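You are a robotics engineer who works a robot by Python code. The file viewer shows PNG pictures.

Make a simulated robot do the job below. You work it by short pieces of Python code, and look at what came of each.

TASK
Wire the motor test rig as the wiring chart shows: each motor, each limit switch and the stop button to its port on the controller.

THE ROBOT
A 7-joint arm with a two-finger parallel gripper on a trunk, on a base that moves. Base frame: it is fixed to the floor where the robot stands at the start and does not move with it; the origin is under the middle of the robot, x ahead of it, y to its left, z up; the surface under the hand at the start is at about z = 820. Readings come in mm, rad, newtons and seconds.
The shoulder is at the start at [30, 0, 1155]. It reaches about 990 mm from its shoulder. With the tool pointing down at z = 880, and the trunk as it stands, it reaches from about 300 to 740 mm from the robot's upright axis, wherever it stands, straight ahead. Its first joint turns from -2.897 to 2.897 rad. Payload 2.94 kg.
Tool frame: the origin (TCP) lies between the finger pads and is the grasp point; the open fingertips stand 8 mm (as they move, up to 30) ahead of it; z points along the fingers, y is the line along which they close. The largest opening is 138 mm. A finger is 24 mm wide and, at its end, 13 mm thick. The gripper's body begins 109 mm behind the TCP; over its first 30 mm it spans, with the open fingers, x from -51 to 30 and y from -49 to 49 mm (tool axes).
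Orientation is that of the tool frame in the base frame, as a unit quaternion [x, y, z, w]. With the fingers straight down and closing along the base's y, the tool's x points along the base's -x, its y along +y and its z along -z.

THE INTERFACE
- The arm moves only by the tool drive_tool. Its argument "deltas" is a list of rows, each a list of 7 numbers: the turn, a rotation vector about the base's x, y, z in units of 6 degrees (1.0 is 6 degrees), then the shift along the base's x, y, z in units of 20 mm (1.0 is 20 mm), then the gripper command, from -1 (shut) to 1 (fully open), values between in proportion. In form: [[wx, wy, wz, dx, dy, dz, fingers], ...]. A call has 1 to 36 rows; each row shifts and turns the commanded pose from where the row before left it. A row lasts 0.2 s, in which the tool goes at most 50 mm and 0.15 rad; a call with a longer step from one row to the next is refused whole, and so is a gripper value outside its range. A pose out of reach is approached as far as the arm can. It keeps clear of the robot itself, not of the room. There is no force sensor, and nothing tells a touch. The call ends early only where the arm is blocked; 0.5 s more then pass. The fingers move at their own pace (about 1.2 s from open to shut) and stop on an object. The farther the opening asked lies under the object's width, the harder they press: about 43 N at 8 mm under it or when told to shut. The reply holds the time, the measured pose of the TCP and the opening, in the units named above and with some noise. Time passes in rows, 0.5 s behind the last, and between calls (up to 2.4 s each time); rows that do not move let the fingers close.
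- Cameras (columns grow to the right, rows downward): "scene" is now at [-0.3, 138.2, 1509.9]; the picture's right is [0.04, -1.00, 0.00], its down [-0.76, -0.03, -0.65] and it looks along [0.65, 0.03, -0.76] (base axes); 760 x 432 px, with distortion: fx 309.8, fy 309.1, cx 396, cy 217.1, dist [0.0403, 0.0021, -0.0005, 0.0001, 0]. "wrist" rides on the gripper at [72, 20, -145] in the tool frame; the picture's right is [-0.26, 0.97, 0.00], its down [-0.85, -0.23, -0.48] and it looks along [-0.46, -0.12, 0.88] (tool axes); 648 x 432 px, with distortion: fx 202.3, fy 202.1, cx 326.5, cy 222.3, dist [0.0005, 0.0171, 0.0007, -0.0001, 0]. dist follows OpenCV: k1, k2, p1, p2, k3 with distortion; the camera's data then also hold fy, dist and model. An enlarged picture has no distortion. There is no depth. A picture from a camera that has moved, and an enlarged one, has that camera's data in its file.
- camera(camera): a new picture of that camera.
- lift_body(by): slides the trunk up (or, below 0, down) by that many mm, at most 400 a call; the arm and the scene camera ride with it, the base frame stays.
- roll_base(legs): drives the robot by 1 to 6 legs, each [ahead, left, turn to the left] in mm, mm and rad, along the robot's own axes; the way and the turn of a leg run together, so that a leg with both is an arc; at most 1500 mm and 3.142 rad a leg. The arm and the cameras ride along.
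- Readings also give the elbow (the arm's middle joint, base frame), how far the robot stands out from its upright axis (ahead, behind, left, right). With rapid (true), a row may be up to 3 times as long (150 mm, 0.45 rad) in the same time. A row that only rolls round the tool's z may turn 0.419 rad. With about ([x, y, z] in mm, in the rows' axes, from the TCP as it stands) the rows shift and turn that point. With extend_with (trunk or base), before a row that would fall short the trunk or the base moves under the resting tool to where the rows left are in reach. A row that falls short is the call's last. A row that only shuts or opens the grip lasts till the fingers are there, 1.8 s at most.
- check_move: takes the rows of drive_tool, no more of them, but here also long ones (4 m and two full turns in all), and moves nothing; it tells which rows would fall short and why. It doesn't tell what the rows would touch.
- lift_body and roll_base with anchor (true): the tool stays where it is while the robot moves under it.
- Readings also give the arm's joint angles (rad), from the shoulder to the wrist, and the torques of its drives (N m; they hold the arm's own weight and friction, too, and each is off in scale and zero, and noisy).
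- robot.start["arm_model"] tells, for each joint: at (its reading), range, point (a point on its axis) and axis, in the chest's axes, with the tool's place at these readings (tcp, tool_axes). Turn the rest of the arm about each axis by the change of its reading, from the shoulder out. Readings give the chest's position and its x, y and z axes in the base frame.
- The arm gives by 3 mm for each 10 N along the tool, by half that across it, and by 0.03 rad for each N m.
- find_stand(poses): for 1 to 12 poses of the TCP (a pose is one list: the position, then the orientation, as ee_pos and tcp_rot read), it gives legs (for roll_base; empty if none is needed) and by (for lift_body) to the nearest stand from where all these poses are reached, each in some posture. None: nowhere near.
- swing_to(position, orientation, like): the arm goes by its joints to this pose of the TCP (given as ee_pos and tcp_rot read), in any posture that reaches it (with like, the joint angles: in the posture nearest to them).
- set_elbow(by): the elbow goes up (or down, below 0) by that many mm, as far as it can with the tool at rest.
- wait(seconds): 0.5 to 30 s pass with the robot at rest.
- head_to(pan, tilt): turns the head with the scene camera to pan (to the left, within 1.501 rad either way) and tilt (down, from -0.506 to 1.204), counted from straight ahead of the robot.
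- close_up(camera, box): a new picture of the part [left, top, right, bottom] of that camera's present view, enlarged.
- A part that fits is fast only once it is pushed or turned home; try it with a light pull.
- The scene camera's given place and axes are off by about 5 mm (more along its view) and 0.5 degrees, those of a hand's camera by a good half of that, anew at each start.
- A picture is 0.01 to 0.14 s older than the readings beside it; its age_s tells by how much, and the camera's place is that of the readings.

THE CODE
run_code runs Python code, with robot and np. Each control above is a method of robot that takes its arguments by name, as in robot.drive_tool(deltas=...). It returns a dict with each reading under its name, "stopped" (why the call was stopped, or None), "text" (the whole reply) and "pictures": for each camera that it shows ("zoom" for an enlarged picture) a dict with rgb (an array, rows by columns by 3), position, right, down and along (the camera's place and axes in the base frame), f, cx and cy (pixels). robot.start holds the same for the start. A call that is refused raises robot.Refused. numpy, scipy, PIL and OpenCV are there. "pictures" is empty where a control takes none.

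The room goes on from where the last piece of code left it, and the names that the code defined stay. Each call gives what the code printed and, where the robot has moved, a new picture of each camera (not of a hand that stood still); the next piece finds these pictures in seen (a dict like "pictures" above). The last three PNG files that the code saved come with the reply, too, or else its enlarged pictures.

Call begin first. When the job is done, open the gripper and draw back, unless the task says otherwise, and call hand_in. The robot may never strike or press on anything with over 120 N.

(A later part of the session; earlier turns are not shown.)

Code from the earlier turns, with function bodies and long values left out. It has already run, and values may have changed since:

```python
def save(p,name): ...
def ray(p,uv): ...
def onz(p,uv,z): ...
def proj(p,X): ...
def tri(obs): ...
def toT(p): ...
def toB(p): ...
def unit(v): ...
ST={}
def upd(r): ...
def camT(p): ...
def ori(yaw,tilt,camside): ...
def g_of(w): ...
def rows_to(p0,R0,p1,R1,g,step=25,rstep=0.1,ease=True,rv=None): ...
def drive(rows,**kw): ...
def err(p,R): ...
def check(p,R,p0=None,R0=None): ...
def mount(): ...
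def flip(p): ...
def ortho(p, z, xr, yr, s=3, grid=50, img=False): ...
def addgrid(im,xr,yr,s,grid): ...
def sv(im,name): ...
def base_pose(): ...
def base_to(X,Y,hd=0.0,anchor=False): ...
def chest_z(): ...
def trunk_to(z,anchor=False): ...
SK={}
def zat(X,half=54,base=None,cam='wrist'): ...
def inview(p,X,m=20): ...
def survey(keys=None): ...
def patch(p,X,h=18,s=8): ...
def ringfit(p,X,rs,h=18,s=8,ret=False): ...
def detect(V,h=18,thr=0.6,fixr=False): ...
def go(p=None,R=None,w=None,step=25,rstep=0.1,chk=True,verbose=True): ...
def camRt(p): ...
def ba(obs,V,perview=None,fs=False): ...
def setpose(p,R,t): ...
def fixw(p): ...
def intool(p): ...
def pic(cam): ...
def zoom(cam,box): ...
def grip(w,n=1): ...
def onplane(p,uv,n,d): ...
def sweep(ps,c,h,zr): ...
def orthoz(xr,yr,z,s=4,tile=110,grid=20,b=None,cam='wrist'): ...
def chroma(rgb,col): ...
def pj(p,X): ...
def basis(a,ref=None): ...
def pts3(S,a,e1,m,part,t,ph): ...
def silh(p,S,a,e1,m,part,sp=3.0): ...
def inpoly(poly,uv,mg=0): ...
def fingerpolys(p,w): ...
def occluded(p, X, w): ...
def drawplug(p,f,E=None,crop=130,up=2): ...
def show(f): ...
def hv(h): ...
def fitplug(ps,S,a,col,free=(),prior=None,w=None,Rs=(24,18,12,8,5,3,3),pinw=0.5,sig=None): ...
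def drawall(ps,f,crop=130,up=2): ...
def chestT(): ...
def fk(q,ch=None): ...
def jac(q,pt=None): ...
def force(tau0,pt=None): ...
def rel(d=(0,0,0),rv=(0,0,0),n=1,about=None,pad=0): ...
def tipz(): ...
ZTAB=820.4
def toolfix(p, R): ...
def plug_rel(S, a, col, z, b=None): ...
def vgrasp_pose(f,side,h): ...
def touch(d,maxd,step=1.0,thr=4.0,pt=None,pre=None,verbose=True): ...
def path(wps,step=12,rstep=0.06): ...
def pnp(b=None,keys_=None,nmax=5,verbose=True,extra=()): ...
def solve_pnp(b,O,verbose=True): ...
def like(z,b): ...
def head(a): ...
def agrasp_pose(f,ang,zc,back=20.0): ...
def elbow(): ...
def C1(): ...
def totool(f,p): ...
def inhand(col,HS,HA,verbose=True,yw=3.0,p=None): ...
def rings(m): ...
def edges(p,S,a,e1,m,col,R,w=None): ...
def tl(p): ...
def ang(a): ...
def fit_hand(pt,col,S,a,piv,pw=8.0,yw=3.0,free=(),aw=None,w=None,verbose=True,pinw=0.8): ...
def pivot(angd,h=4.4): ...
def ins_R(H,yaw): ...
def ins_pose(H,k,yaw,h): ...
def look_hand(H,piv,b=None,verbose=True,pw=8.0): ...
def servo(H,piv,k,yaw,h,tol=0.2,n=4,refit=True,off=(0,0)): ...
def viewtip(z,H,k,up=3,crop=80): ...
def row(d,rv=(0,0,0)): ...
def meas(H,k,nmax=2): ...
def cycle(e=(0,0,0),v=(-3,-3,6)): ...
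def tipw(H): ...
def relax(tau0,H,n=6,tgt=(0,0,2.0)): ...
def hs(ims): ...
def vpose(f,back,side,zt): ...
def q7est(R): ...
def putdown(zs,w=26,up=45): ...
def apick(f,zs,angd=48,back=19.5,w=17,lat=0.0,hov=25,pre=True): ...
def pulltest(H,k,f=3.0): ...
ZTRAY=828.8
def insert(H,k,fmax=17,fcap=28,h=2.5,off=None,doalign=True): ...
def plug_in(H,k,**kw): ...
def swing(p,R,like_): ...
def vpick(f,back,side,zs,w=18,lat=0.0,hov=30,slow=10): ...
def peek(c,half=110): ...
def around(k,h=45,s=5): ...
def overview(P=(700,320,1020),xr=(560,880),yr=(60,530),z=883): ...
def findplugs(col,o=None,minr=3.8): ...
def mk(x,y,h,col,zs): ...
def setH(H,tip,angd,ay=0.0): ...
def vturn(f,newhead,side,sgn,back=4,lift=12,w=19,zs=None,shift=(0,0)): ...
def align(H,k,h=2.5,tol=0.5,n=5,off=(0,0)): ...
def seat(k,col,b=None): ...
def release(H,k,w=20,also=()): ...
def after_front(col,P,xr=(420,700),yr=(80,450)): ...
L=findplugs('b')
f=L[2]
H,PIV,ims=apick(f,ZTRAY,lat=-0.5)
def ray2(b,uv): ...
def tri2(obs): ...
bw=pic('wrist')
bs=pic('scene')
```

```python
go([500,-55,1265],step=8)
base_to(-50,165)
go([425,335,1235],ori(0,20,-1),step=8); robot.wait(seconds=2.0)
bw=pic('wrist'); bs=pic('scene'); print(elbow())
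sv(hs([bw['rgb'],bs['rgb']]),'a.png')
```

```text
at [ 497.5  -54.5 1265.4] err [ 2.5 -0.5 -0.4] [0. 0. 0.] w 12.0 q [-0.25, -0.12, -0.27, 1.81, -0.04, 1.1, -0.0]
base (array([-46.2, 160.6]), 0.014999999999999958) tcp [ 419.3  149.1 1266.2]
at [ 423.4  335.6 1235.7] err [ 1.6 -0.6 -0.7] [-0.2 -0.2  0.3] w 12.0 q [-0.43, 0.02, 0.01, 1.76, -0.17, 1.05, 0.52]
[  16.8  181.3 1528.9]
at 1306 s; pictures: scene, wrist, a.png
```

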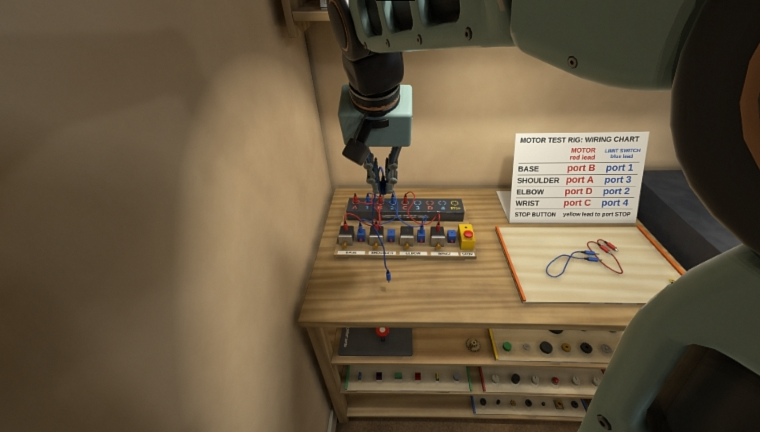

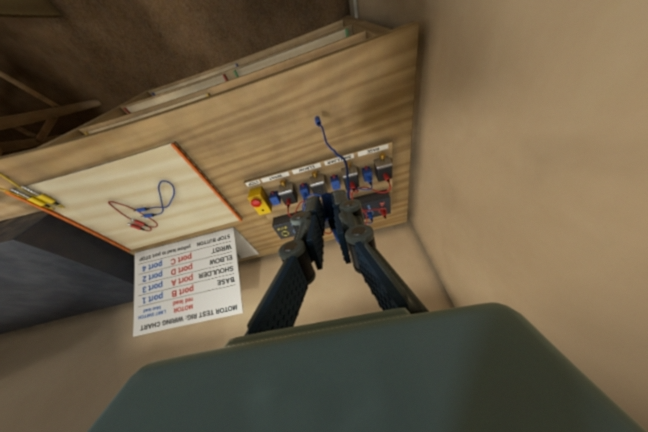

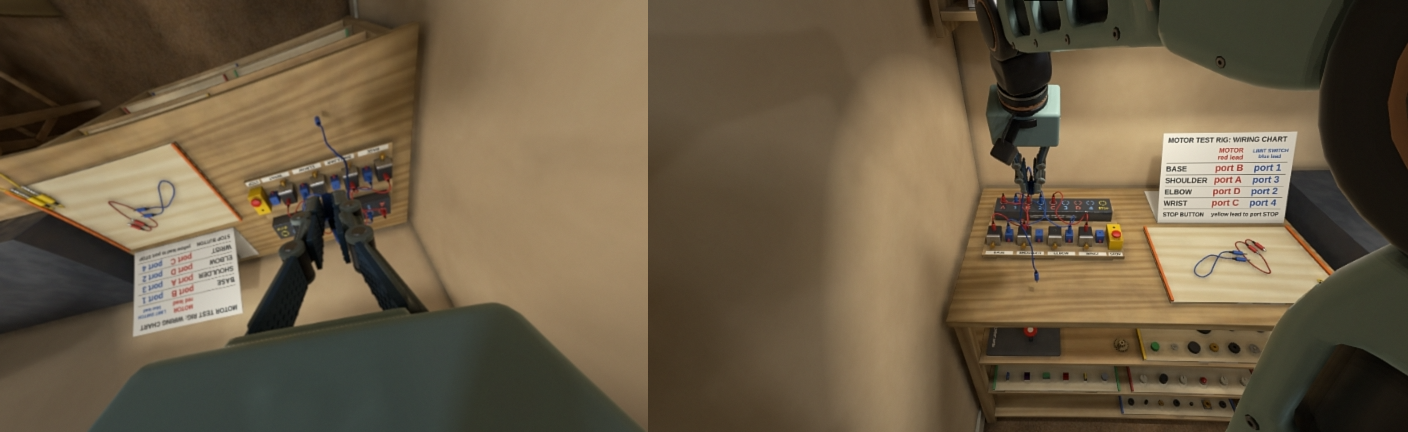

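```python
X,e=tri2([(bw,(318,121)),(bs,(389,276))]); print(X,e)
dz=X[2]-27-ZTAB; dx=485-X[0]; dy=372-X[1]; p=ST['p'].copy(); R=ST['R']
p1=p+[dx,dy,-dz+4]; go(p1,step=8); robot.wait(seconds=1.0)
path([(p1+[0,-15,-12],R),(p1+[0,-60,-55],R),(p1+[25,-75,-110],ori(0,28,-1))],step=7)
trunk_to(975,anchor=True)
P,R=ins_pose(H,'sS',0,110)
path([([520,300,1020],ori(0,38,-1)),(P,R)],step=9)
print(elbow())
sv(hs([flip(pic('wrist')),flip(zat(SK['sS']+[0,0,20],90))]),'a.png')
```

```text
[477.7 327.3 898.2] [[-2.2, 1.3], [-2.0, 0.4]]
at [ 429.7  380.9 1189.1] err [ 1.  -0.6 -0.2] [0.  0.1 0. ] w 12.0 q [-0.48, 0.12, 0.05, 1.78, -0.22, 0.96, 0.66]
at [ 457.3  301.7 1079. ] err [-1.5  3.6 -0.1] [ 0.  -0.3 -0.2] w 12.0 q [-0.42, 0.16, -0.05, 2.13, -0.41, 0.44, 0.72]
chest 1033.2 tcp [ 457.   302.3 1079.1]
at [ 652.4  333.5 1027.4] err [ 1.  -1.1  0.4] [0.1 0.  0.1] w 12.0 q [-0.36, 0.45, -0.05, 1.55, -0.46, 0.48, 0.68]
[ 156.3  228.  1344.7]
at 1325 s; pictures: scene, wrist, a.png
```

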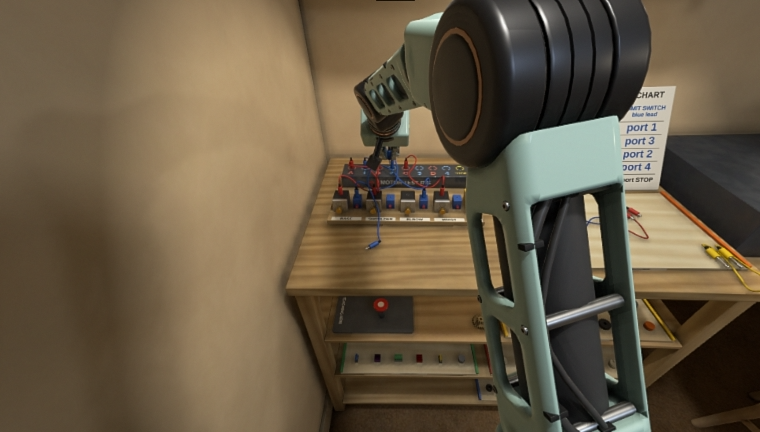

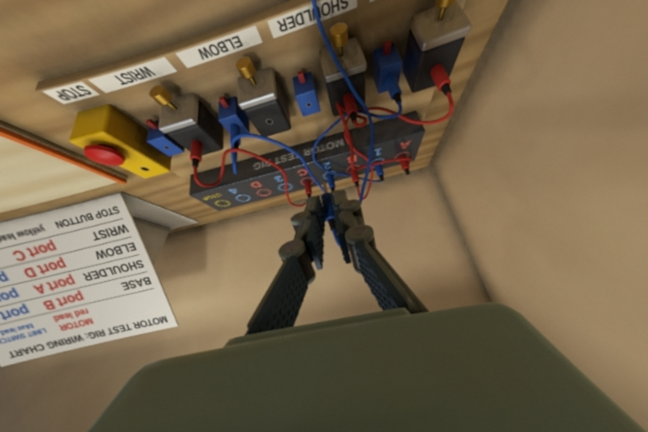

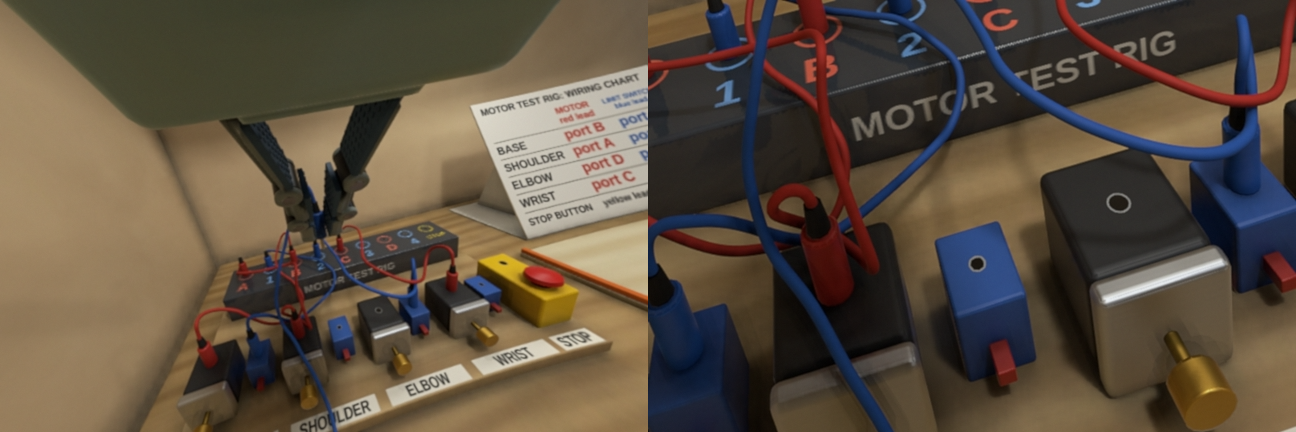

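```python
trunk_to(965,anchor=True)
P,R=ins_pose(H,'sS',0,50); go(P,R,step=8)
H,z,b=servo(H,PIV,'sS',0,15,tol=0.4,n=3)
sv(hs([flip(z),flip(zat(SK['sS']+[0,0,20],110))]),'a.png'); print(elbow())
```

```text
chest 964.2 tcp [ 651.6  332.6 1028.6]
at [654.  332.7 966.1] err [-0.7 -0.4  1.7] [0.1 0.1 0.2] w 12.0 q [-0.36, 0.44, -0.05, 1.54, -0.44, 0.5, 0.66]
servo e [-0.17, -0.24, -33.89] rv [0.1, -1.1, 0.2] ang 43.2 tip [15.0, 0.21, 48.84] pnp 7 med 0.5
servo e [-0.56, 0.18, -0.79] rv [0.4, 0.0, -0.2] ang 43.1 tip [14.99, 0.12, 48.91] pnp 7 med 0.61
servo e [0.73, -1.14, -0.77] rv [0.5, 0.0, -0.2] ang 43.1 tip [15.0, 0.08, 48.92] pnp 7 med 0.58
servo e [-0.3, -0.05, 0.28] rv [0.5, -0.0, -0.2] ang 43.1 tip [15.0, 0.07, 48.91] pnp 7 med 0.55
[ 159.1  234.5 1269.2]
at 1334 s; pictures: scene, wrist, a.png
```

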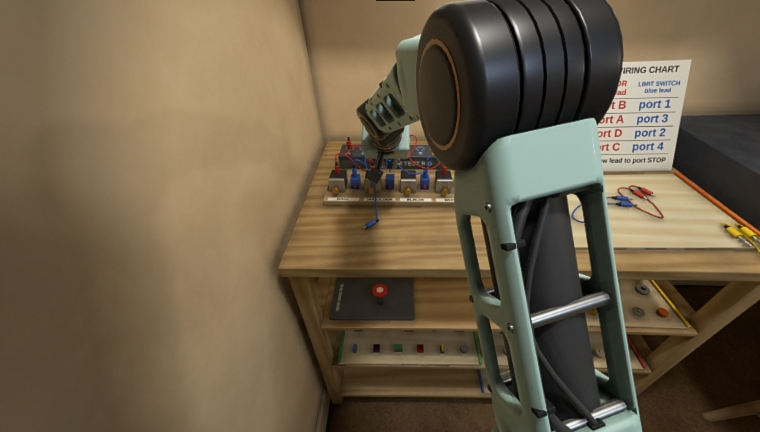

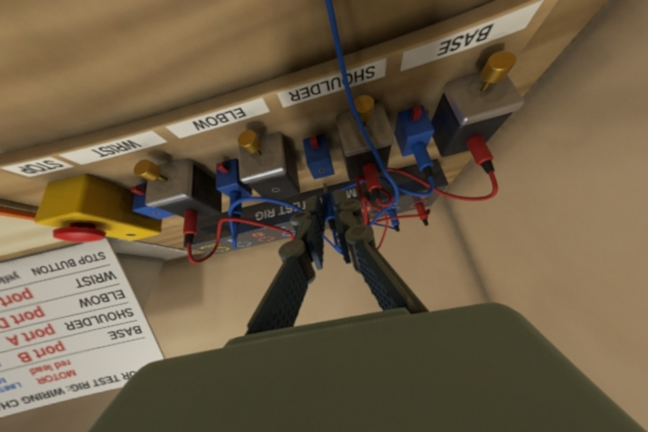

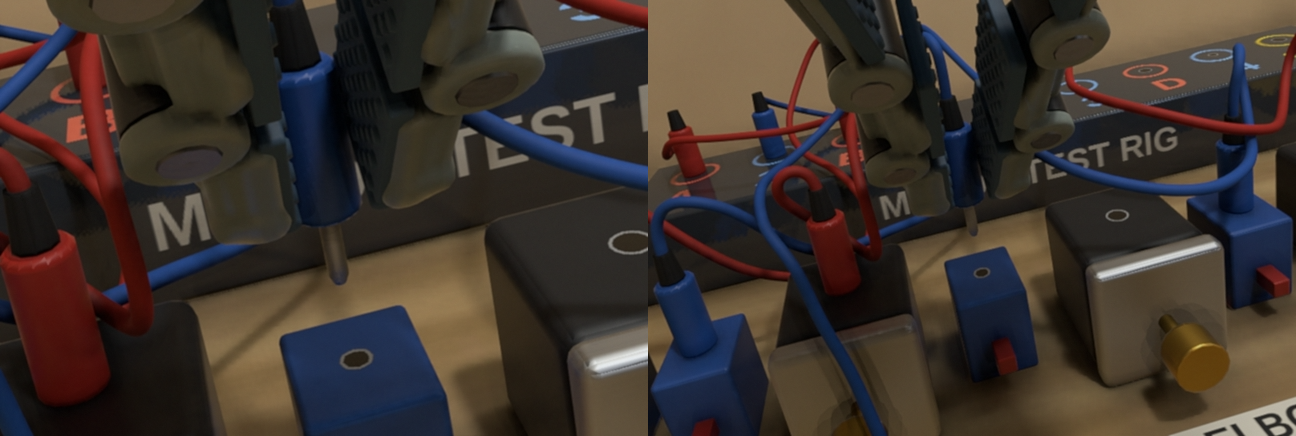

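```python
ok=plug_in(H,'sS',fcap=22)
print(ok)
```

```text
align [0.86, -0.53, 2.11] 3
align [0.28, -0.92, 2.45] 3
align [1.16, 0.27, 1.95] 3
align [0.38, -0.6, 2.55] 3
(0.2 -0.6 1.6|-1 -0 1) (0.7 -0.1 -0.7|-0 -0 0) (0.2 0.5 -1.5|-1 -0 1) (1.0 -0.5 -3.6|-0 -1 1) (1.2 -0.4 -4.7|-0 -1 3) (0.8 -0.0 -4.9|-1 -1 4) (0.5 0.1 -5.5|-1 -1 6) (0.8 -0.1 -8.0|-1 -1 5) (0.8 -0.1 -8.3|-1 -2 6) (0.8 -0.1 -9.0|1 -1 7) (0.9 -0.1 -9.2|-2 -2 9) (0.6 -0.1 -9.5|1 -1 9) (0.8 -0.1 -10.1|-2 -1 11) (0.5 0.1 -10.6|-2 -0 14) (0.7 0.0 -13.0|2 -0 10) (0.9 -0.0 -14.4|-1 0 11) (0.7 0.1 -14.3|1 0 12) (1.0 -0.1 -14.5|-1 -1 16) (1.1 -0.1 -14.6|-5 -1 18)
seated
pull [np.float64(12.4), np.float64(8.3), np.float64(6.2), np.float64(5.0), np.float64(0.6), np.float64(-1.1), np.float64(-4.4)] depth -14.56 -> -14.68
holds True
True
at 1349 s; pictures: scene, wrist, a.png
```

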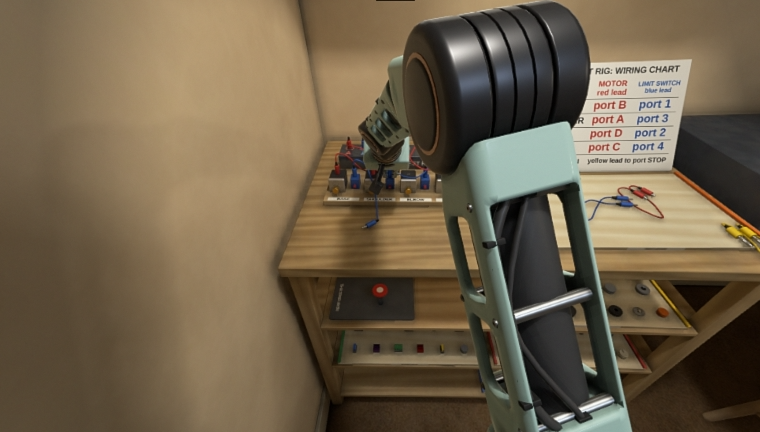

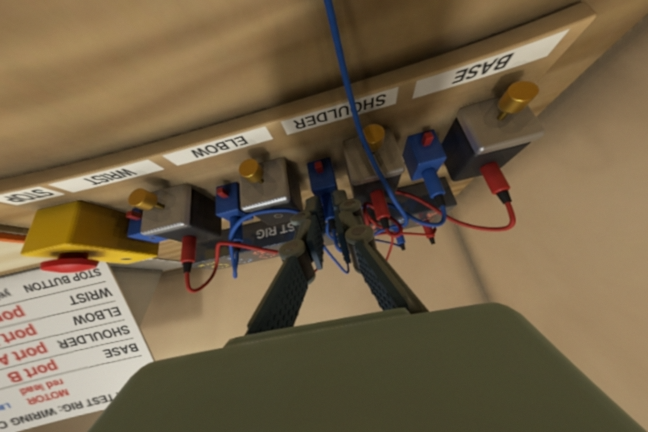

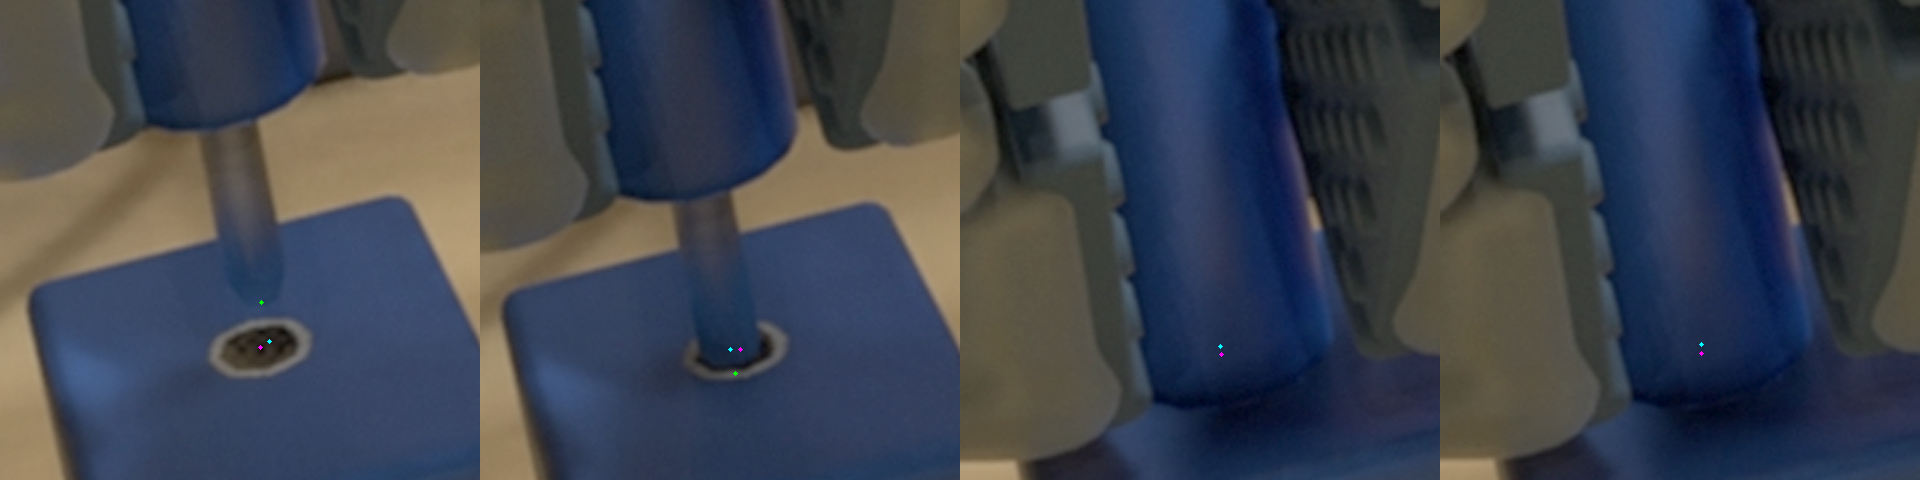

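```python
ims=release(H,'sS',w=17); sv(hs(ims),'a.png')
L=after_front('b',[520,360,960],yr=(230,500))
```

```text
relaxed [ 0.  -0.3  2.9]
width 16.5
seat sS gap -0.53 dxy [0.05, -0.07] n 103 med 0.96 pnp 6
at [ 558.8  359.5 1039.5] err [1.2 0.5 0.5] [ 0.   0.5 -0.1] w 16.8 q [-0.33, 0.47, 0.05, 1.11, -0.12, 1.31, 0.39]
chest 1095.2 tcp [ 559.   359.3 1039.1]
at [519.9 359.  959.5] err [0.1 1.  0.5] [ 0.1 -0.4  0.3] w 129.1 q [-0.26, 0.81, 0.11, 1.14, -0.02, 1.37, 0.36]
pnp: nothing
plug 0 [685.  234.2] head 179.8 area 247 len 31.7
plug 1 [530.4 375.8] head 129.8 area 310 len 26.4
at 1362 s; pictures: scene, wrist, a.png, c.png
```

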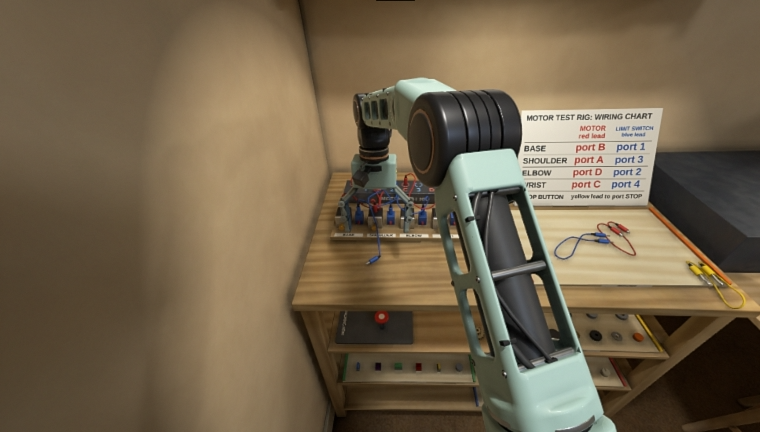

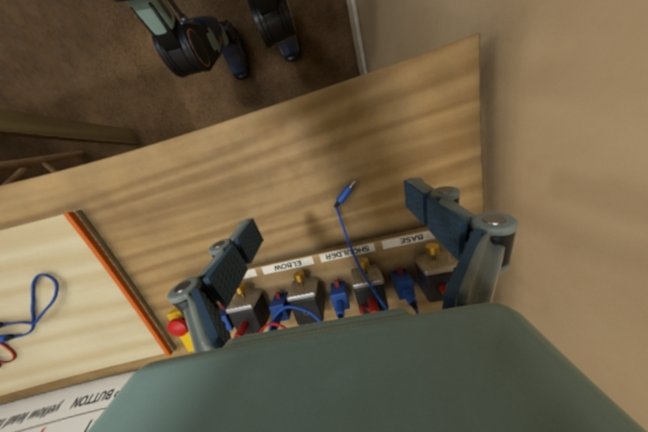

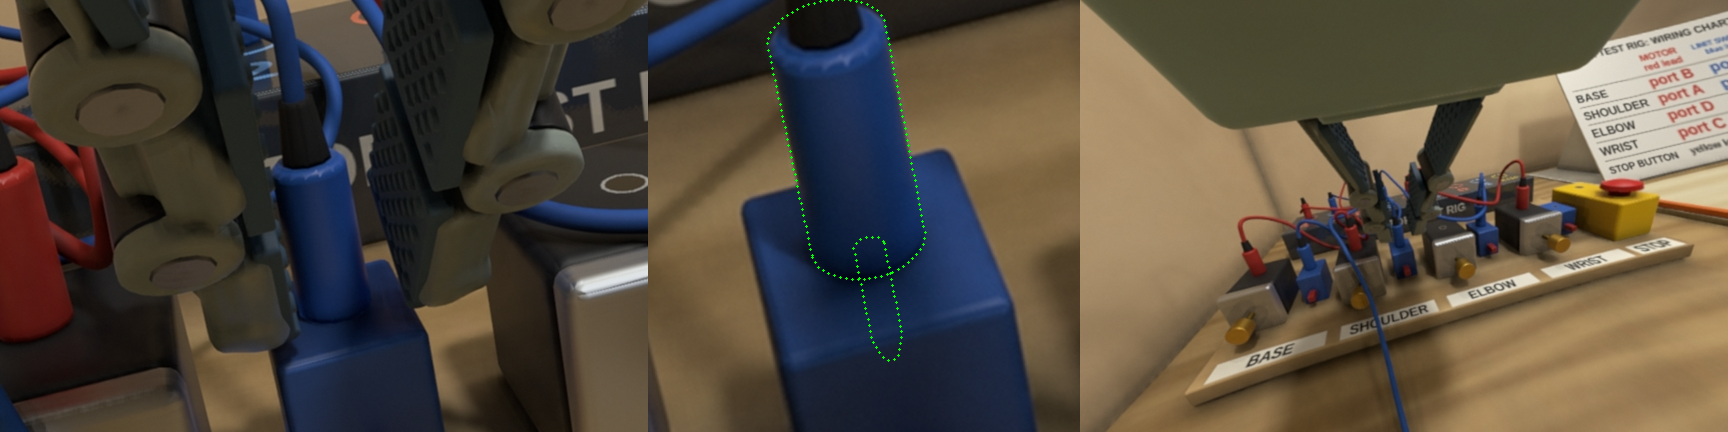

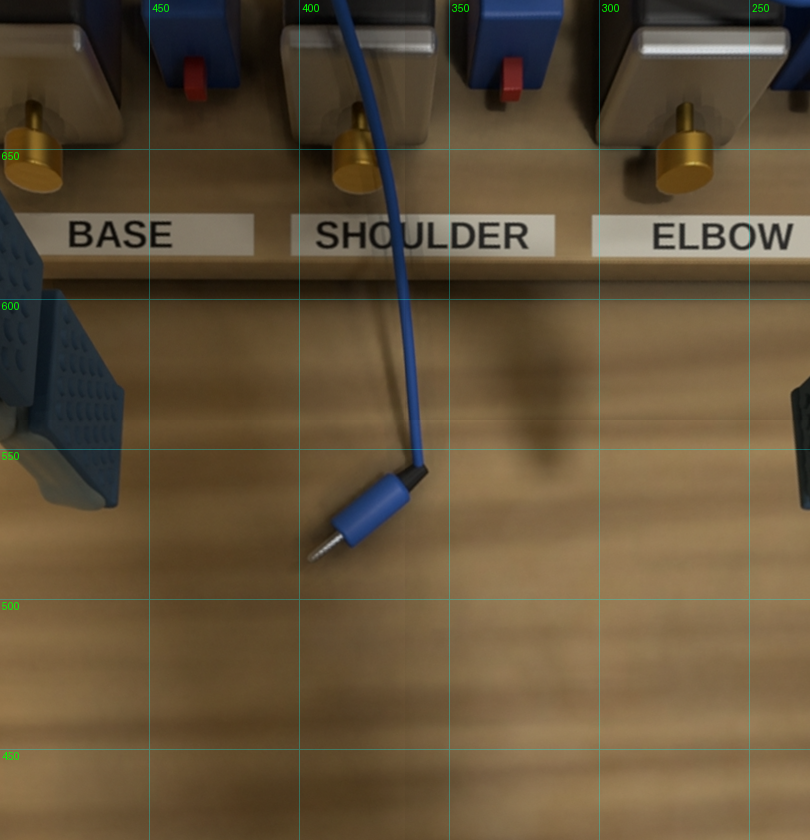

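```python
L=vturn(L[1],103,+1,-1,shift=(-4,-10))
```

```text
at [523.6 382.6 908.7] err [ 1.   0.1 -1.8] [-0.1  0.1 -0.1] w 18.9 q [-0.44, 0.75, -0.11, 1.37, 0.09, 1.02, 1.21]
S [521.24, 386.73, 826.34] a [-0.639, 0.769, 0.001] head 129.7 n 176 med 0.51 {'rb': 5.95, 'Lb': 26.1, 'rp': 1.6, 'Lp': 13.9, 'ct': 2.5, 'rt': 0.9, 'rr': 3.7}
corr [-1.8 -0.3  2.8] [-0.2  0.1 -0.1]
touch [(1.5, 0.4, 831.0), (3.0, 0.4, 831.5), (4.5, 0.3, 829.5), (6.0, 0.3, 827.1), (7.5, -0.1, 826.0), (9.0, 0.3, 825.2), (10.5, 1.9, 824.4), (12.0, 5.4, 824.4)]
contact height 4.0
width 11.4
turn -26.725316648040575
[-0.49, 0.85, -0.21, 1.35, 0.19, 0.96, 1.6] [533.2 380.1 861.8]
touch [(1.0, -1.1, 825.0), (2.0, -0.7, 823.3), (3.0, -1.5, 823.3), (4.0, -0.8, 822.8), (5.0, 0.6, 822.8), (6.0, 6.4, 821.5)]
width 26.1
plug 0 [535.7 370.2] head 104.1 area 313 len 26.9
at 1387 s; pictures: scene, wrist, a.png
```

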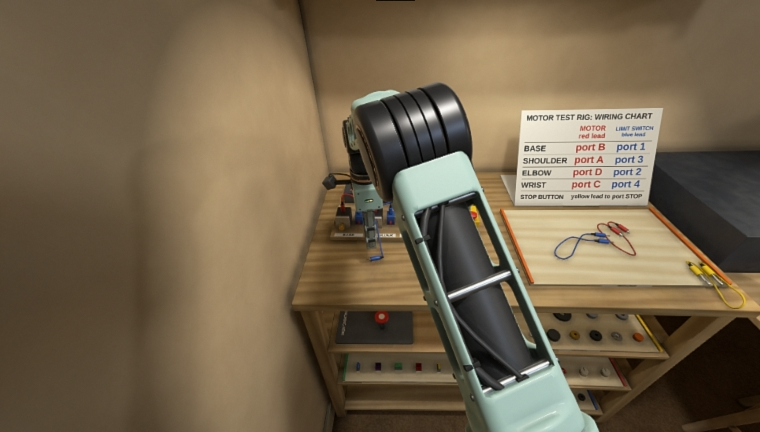

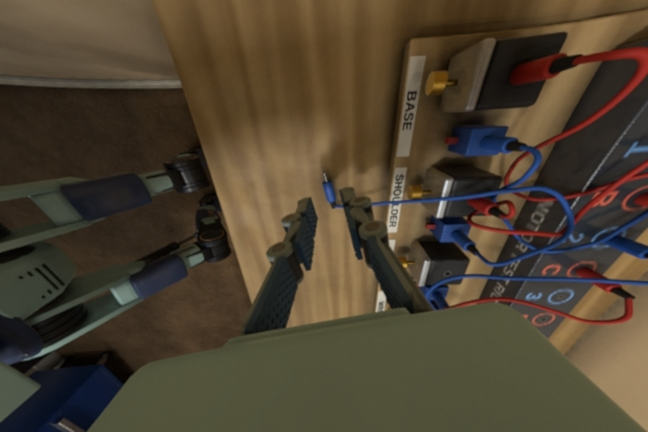

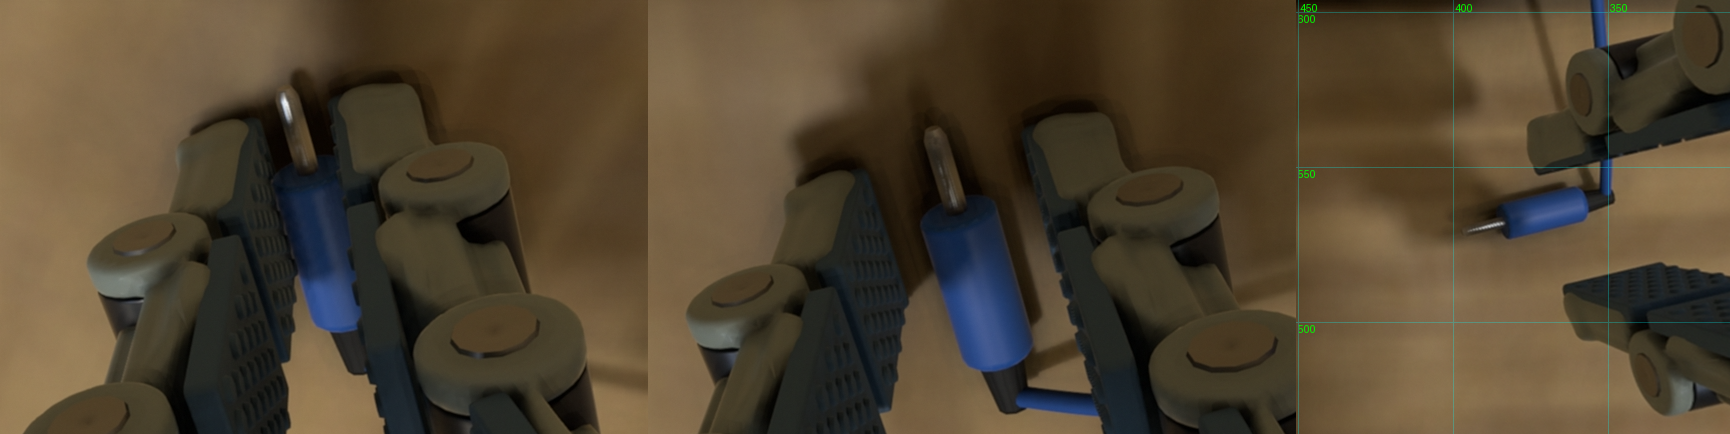

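```python
f=L[0]
go([538,345,945],ori(-76,-20,-1),w=24,step=15)
H,PIV,ims=apick(f,ZTAB,back=19)
sv(hs(ims),'a.png')
```

```text
at [537.8 343.4 943. ] err [0.2 1.6 2. ] [ 0.3 -0.1  0.2] w 24.4 q [-0.19, 0.73, -0.07, 1.36, 0.43, 1.13, 1.28]
at [540.5 353.1 912.4] err [-0.5 -0.  -0.4] [-0.4 -0.2  0.1] w 22.1 q [0.1, 0.95, 0.14, 1.28, 0.74, 1.26, 0.97]
elbow [ 290.5  138.8 1280.8]
S [532.38, 383.75, 826.35] a [-0.233, 0.972, -0.0] head 103.5 n 97 med 0.3 {'rb': 5.95, 'Lb': 26.1, 'rp': 1.6, 'Lp': 13.9, 'ct': 2.5, 'rt': 0.9, 'rr': 3.7}
corr [ 0.3 -0.9  0.2] [ 0.1 -0.1 -0.4]
S [530.59, 384.23, 826.34] a [-0.231, 0.973, -0.001] head 103.3 n 122 med 0.59 {'rb': 5.95, 'Lb': 26.1, 'rp': 1.6, 'Lp': 13.9, 'ct': 2.5, 'rt': 0.9, 'rr': 3.7}
corr [-0.9  0.4  0.3] [ 0.1 -0.1 -0.7]
touch [(1.0, -1.6, 825.6), (2.0, -0.1, 825.3), (3.0, 0.1, 825.1), (4.0, -0.0, 822.9), (5.0, -1.5, 823.0), (6.0, 0.4, 822.6), (7.0, 4.6, 822.6)]
width 11.9
contact height 1.55 table-based S [3.98, 0.79, 36.77] ang 42.3
hand S [4.05, 0.79, 36.79] ang 43.95 ay 1.27 tip [13.7, 1.1, 46.8] pivoff -0.02 back 18.4 n 82 med 0.28 {}
hand S [3.99, 0.63, 36.87] ang 43.76 ay 0.37 tip [13.61, 0.72, 46.91] pivoff 0.02 back 18.4 n 103 med 0.49 {}
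at 1401 s; pictures: scene, wrist, a.png
```

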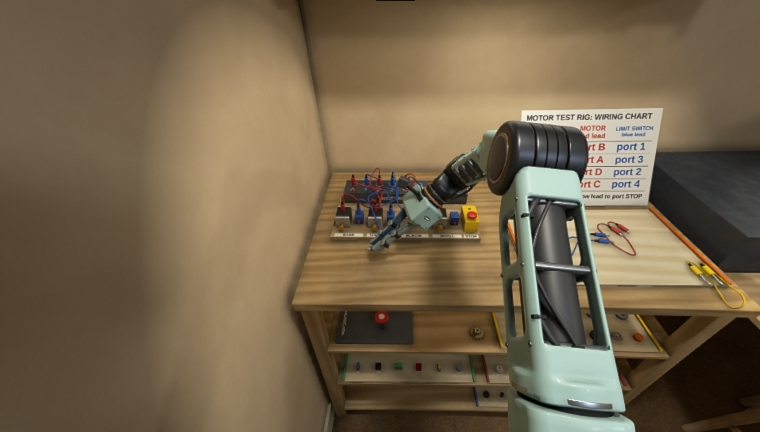

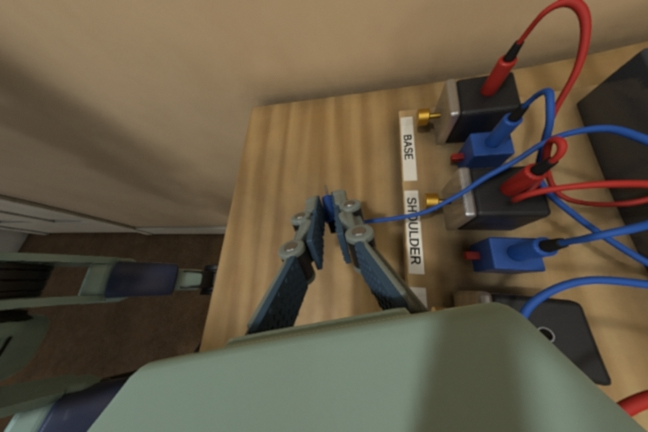

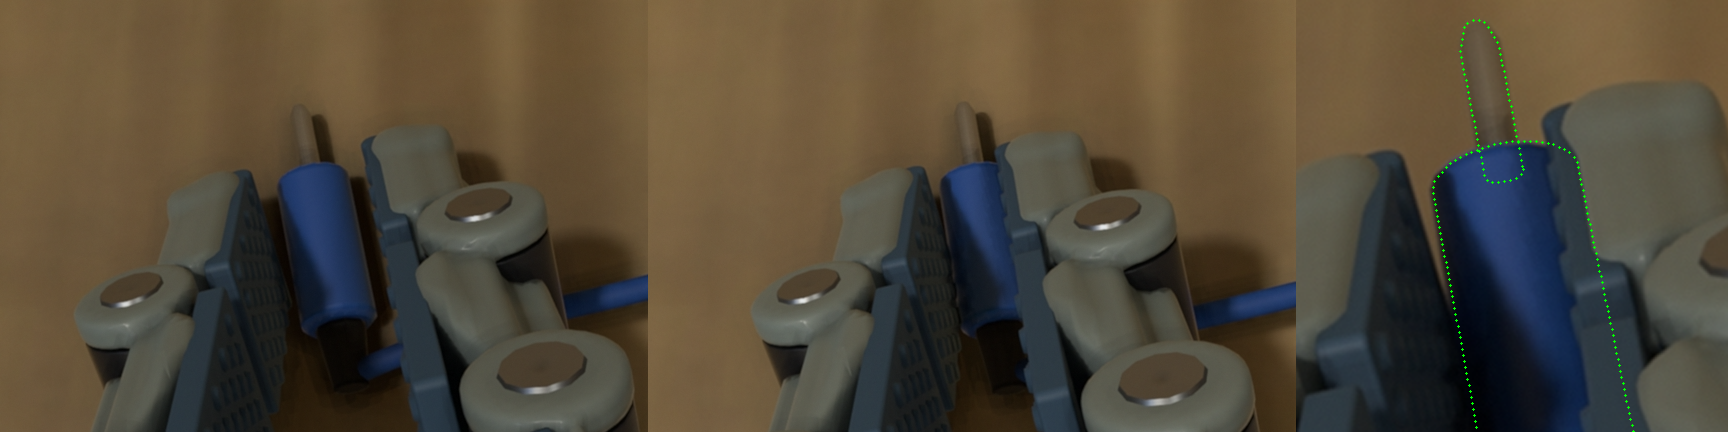

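```python
path([([560,375,990],ori(-60,-25,-1)),([610,370,1080],ori(-25,5,-1)),([660,335,1110],ori(0,35,-1))],step=12,rstep=0.07)
z=peek([700,330,930],60); z2=zat(np.array([720,330,920.]),100)
sv(hs([z,flip(z2)]),'a.png'); print(elbow())
```

```text
at [ 657.7  335.7 1111.8] err [ 2.3 -0.7 -1.8] [ 0.2 -0.3 -0.2] w 11.9 q [-0.38, 0.51, -0.1, 1.33, -0.2, 0.74, 0.42]
[ 173.7  239.  1393.6]
at 1408 s; pictures: scene, wrist, a.png
```

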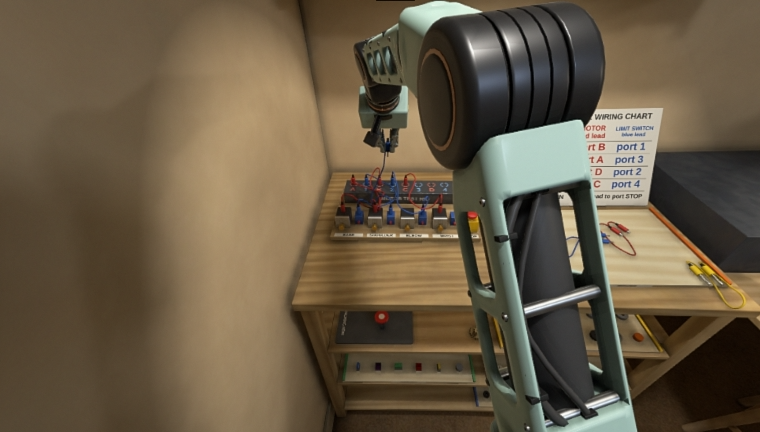

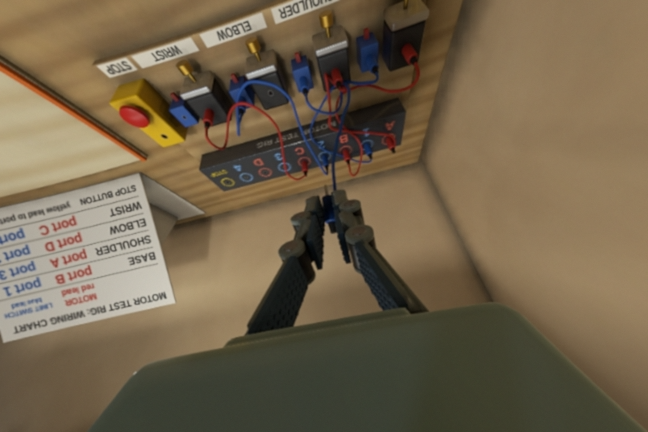

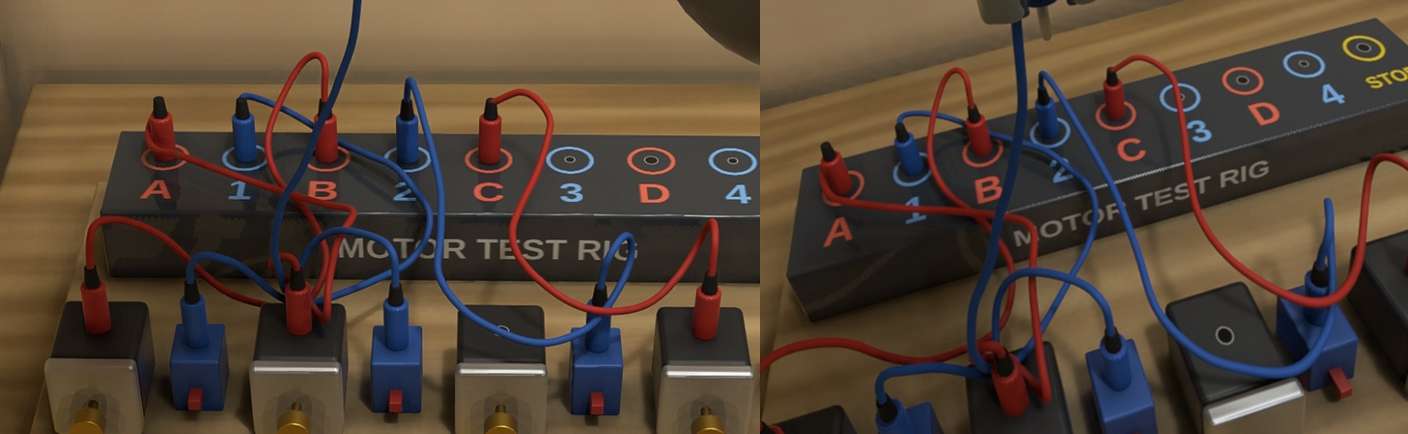

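```python
go([650,330,1152],step=8)
z=peek([700,330,950],60); z2=zat(np.array([700,350,940.]),100)
go([670,290,1152],step=8)
z3=zat(np.array([700,330,940.]),100)
sv(hs([z[:,100:660],flip(z2),flip(z3)]),'a.png'); print(elbow())
```

```text
at [ 650.4  329.8 1150.5] err [-0.4  0.2  1.5] [0. 0. 0.] w 11.9 q [-0.36, 0.46, -0.09, 1.28, -0.18, 0.82, 0.39]
at [ 671.2  291.  1152.7] err [-1.2 -1.  -0.7] [0. 0. 0.] w 11.9 q [-0.27, 0.49, -0.07, 1.24, -0.13, 0.83, 0.29]
[ 171.5  213.7 1396.8]
at 1412 s; pictures: scene, wrist, a.png
```

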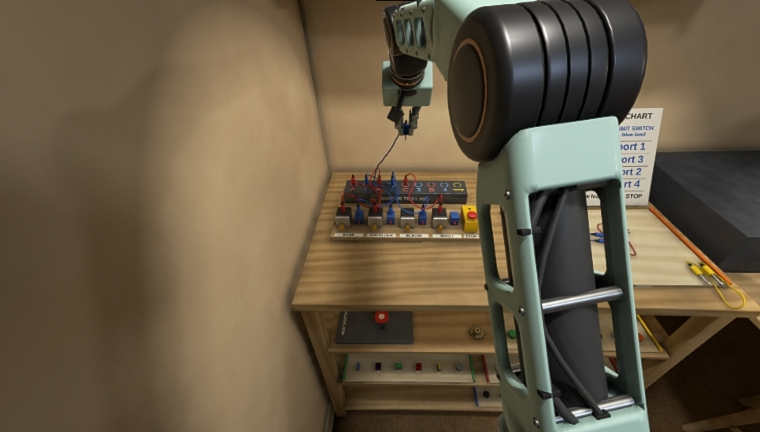

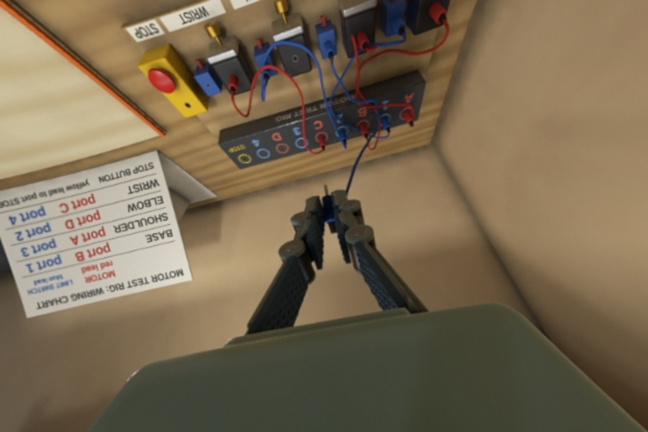

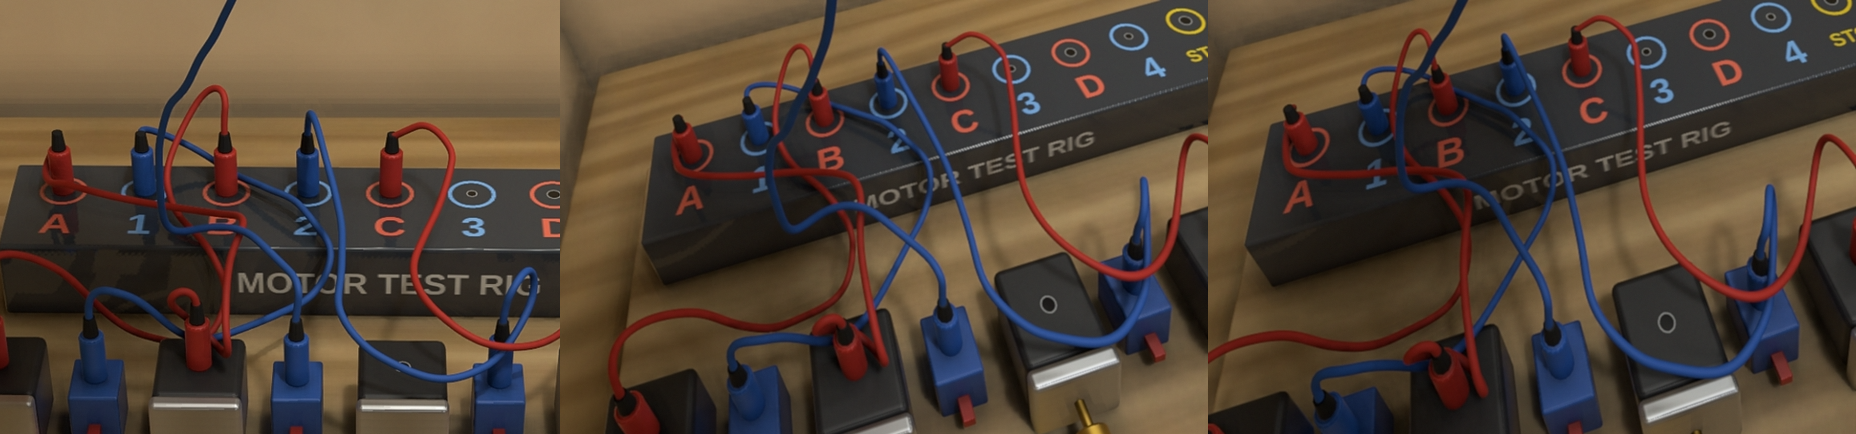

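```python
P,R=ins_pose(H,'3',0,130)
base_to(25,170,anchor=True)
go([740,240,1090],R,step=10)
trunk_to(980,anchor=True)
P,R=ins_pose(H,'3',0,70); go(P+[0,-25,0],R,step=8)
P,R=ins_pose(H,'3',0,22); go(P+[0,-25,0],R,step=6); z0=zat(SK['3']+[0,0,20],110)
go(P,R,step=5)
H,z,b=servo(H,PIV,'3',0,15,tol=0.4,n=3)
sv(hs([flip(z0),flip(z),flip(zat(SK['3']+[0,0,20],110))]),'a.png'); print(elbow())
```

```text
base (array([ 22.3, 168.5]), 0.012999999999999956) tcp [ 670.5  290.8 1153.1]
at [ 740.4  240.1 1089.1] err [-0.4 -0.1  0.9] [-0.2 -0.2  0. ] w 11.9 q [-0.2, 0.42, -0.1, 1.62, -0.16, 0.36, 0.27]
chest 979.7 tcp [ 738.8  239.7 1090.8]
at [793.7 220.6 996. ] err [-1.1 -0.7  0.5] [-0.2 -0.2  0. ] w 11.9 q [-0.11, 0.54, -0.04, 1.36, -0.08, 0.48, 0.15]
at [792.6 220.  949.4] err [ 0.1 -0.1 -0.9] [ 0.3 -0.  -0.1] w 11.9 q [-0.12, 0.58, -0.07, 1.44, -0.1, 0.37, 0.17]
at [793.4 244.6 948. ] err [-0.7  0.3  0.5] [0.3 0.4 0.1] w 11.9 q [-0.2, 0.58, -0.11, 1.43, -0.12, 0.37, 0.23]
servo e [-1.37, 0.77, -7.2] rv [0.6, 0.1, 0.0] ang 44.1 tip [13.66, 0.44, 46.69] pnp 4 med 0.47
servo e [0.64, -1.01, -0.13] rv [0.6, 0.1, 0.0] ang 44.0 tip [13.63, 0.43, 46.74] pnp 4 med 0.46
servo e [0.39, 0.07, 1.2] rv [0.6, 0.2, 0.0] ang 44.0 tip [13.63, 0.42, 46.74] pnp 4 med 0.47
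servo e [-0.39, 0.11, 0.32] rv [0.6, 0.1, -0.0] ang 44.0 tip [13.63, 0.42, 46.74] pnp 4 med 0.49
[ 276.8  217.4 1259.8]
at 1428 s; pictures: scene, wrist, a.png
```

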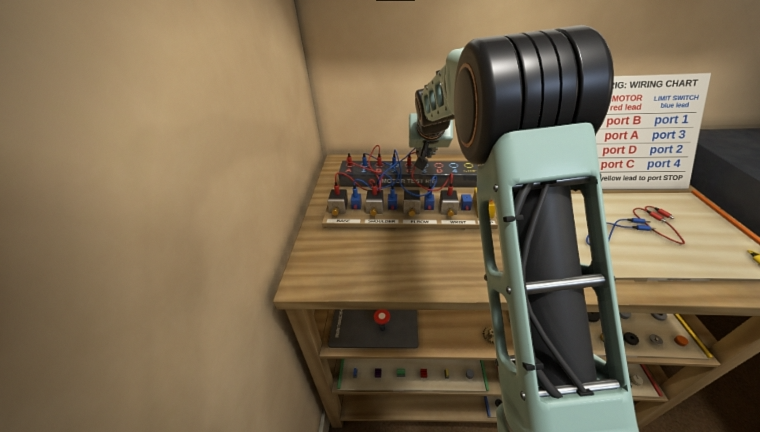

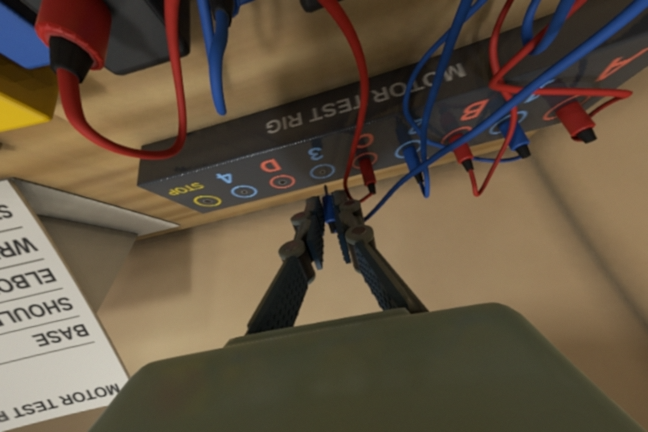

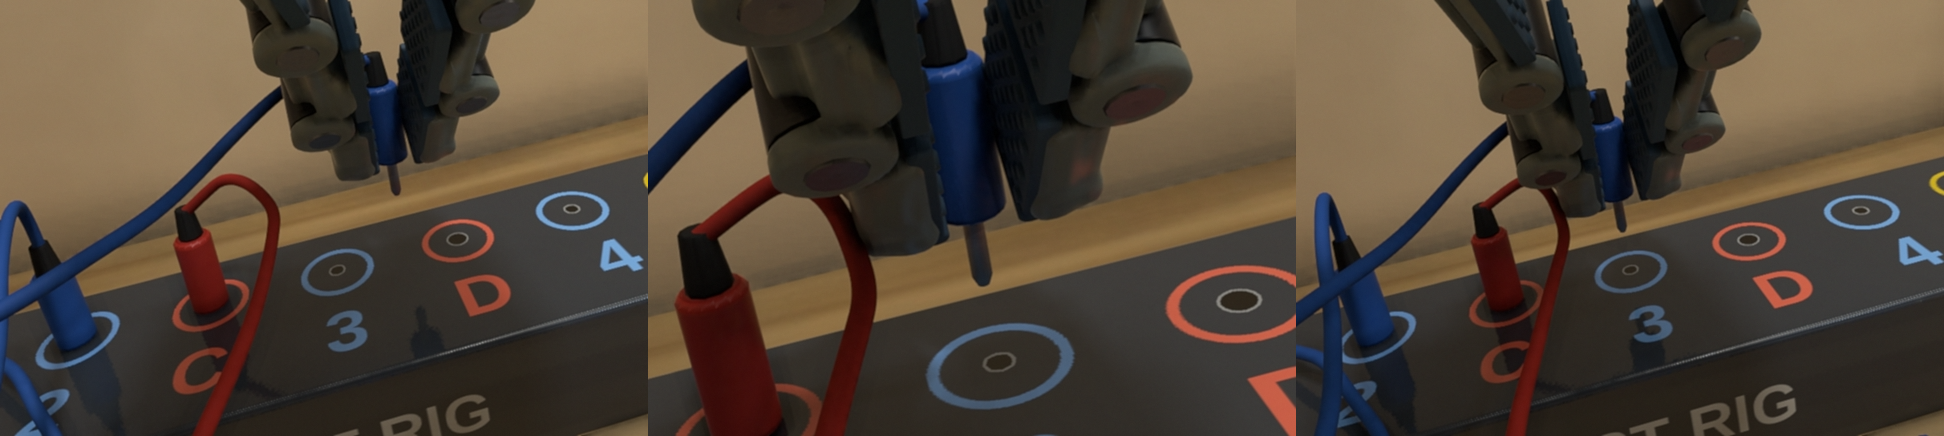

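```python
ok=plug_in(H,'3',fcap=22)
print(ok)
```

```text
align [0.02, -0.29, 2.67] 4
(-0.0 -0.3 1.7|0 0 0) (0.6 -0.3 -0.5|0 0 0) (0.3 -0.2 -1.6|0 0 -0) (0.6 -0.2 -2.7|3 0 0) (0.7 -0.2 -3.9|-1 0 3) (0.4 -0.1 -4.4|1 0 3) (0.5 -0.1 -5.2|1 0 4) (0.5 -0.1 -5.2|-1 0 5) (0.7 -0.1 -8.2|-0 -1 4) (0.6 -0.1 -8.5|-0 -0 6) (0.5 -0.1 -8.9|-1 0 7) (0.6 -0.1 -9.3|-1 -0 8) (0.8 -0.1 -9.6|-2 0 10) (0.6 -0.0 -9.9|-1 0 11) (0.3 0.0 -10.2|-2 -0 13) (0.8 -0.1 -10.7|-2 0 14) (1.5 -0.3 -14.7|-2 0 13) (1.0 -0.1 -14.4|-1 0 15) (1.0 -0.1 -14.4|-1 -0 16) (1.2 -0.1 -14.4|-1 0 17)
seated
pull [np.float64(13.6), np.float64(9.8), np.float64(7.6), np.float64(4.6), np.float64(2.8), np.float64(0.6), np.float64(-3.9)] depth -14.41 -> -14.64
holds True
True
at 1442 s; pictures: scene, wrist, a.png
```

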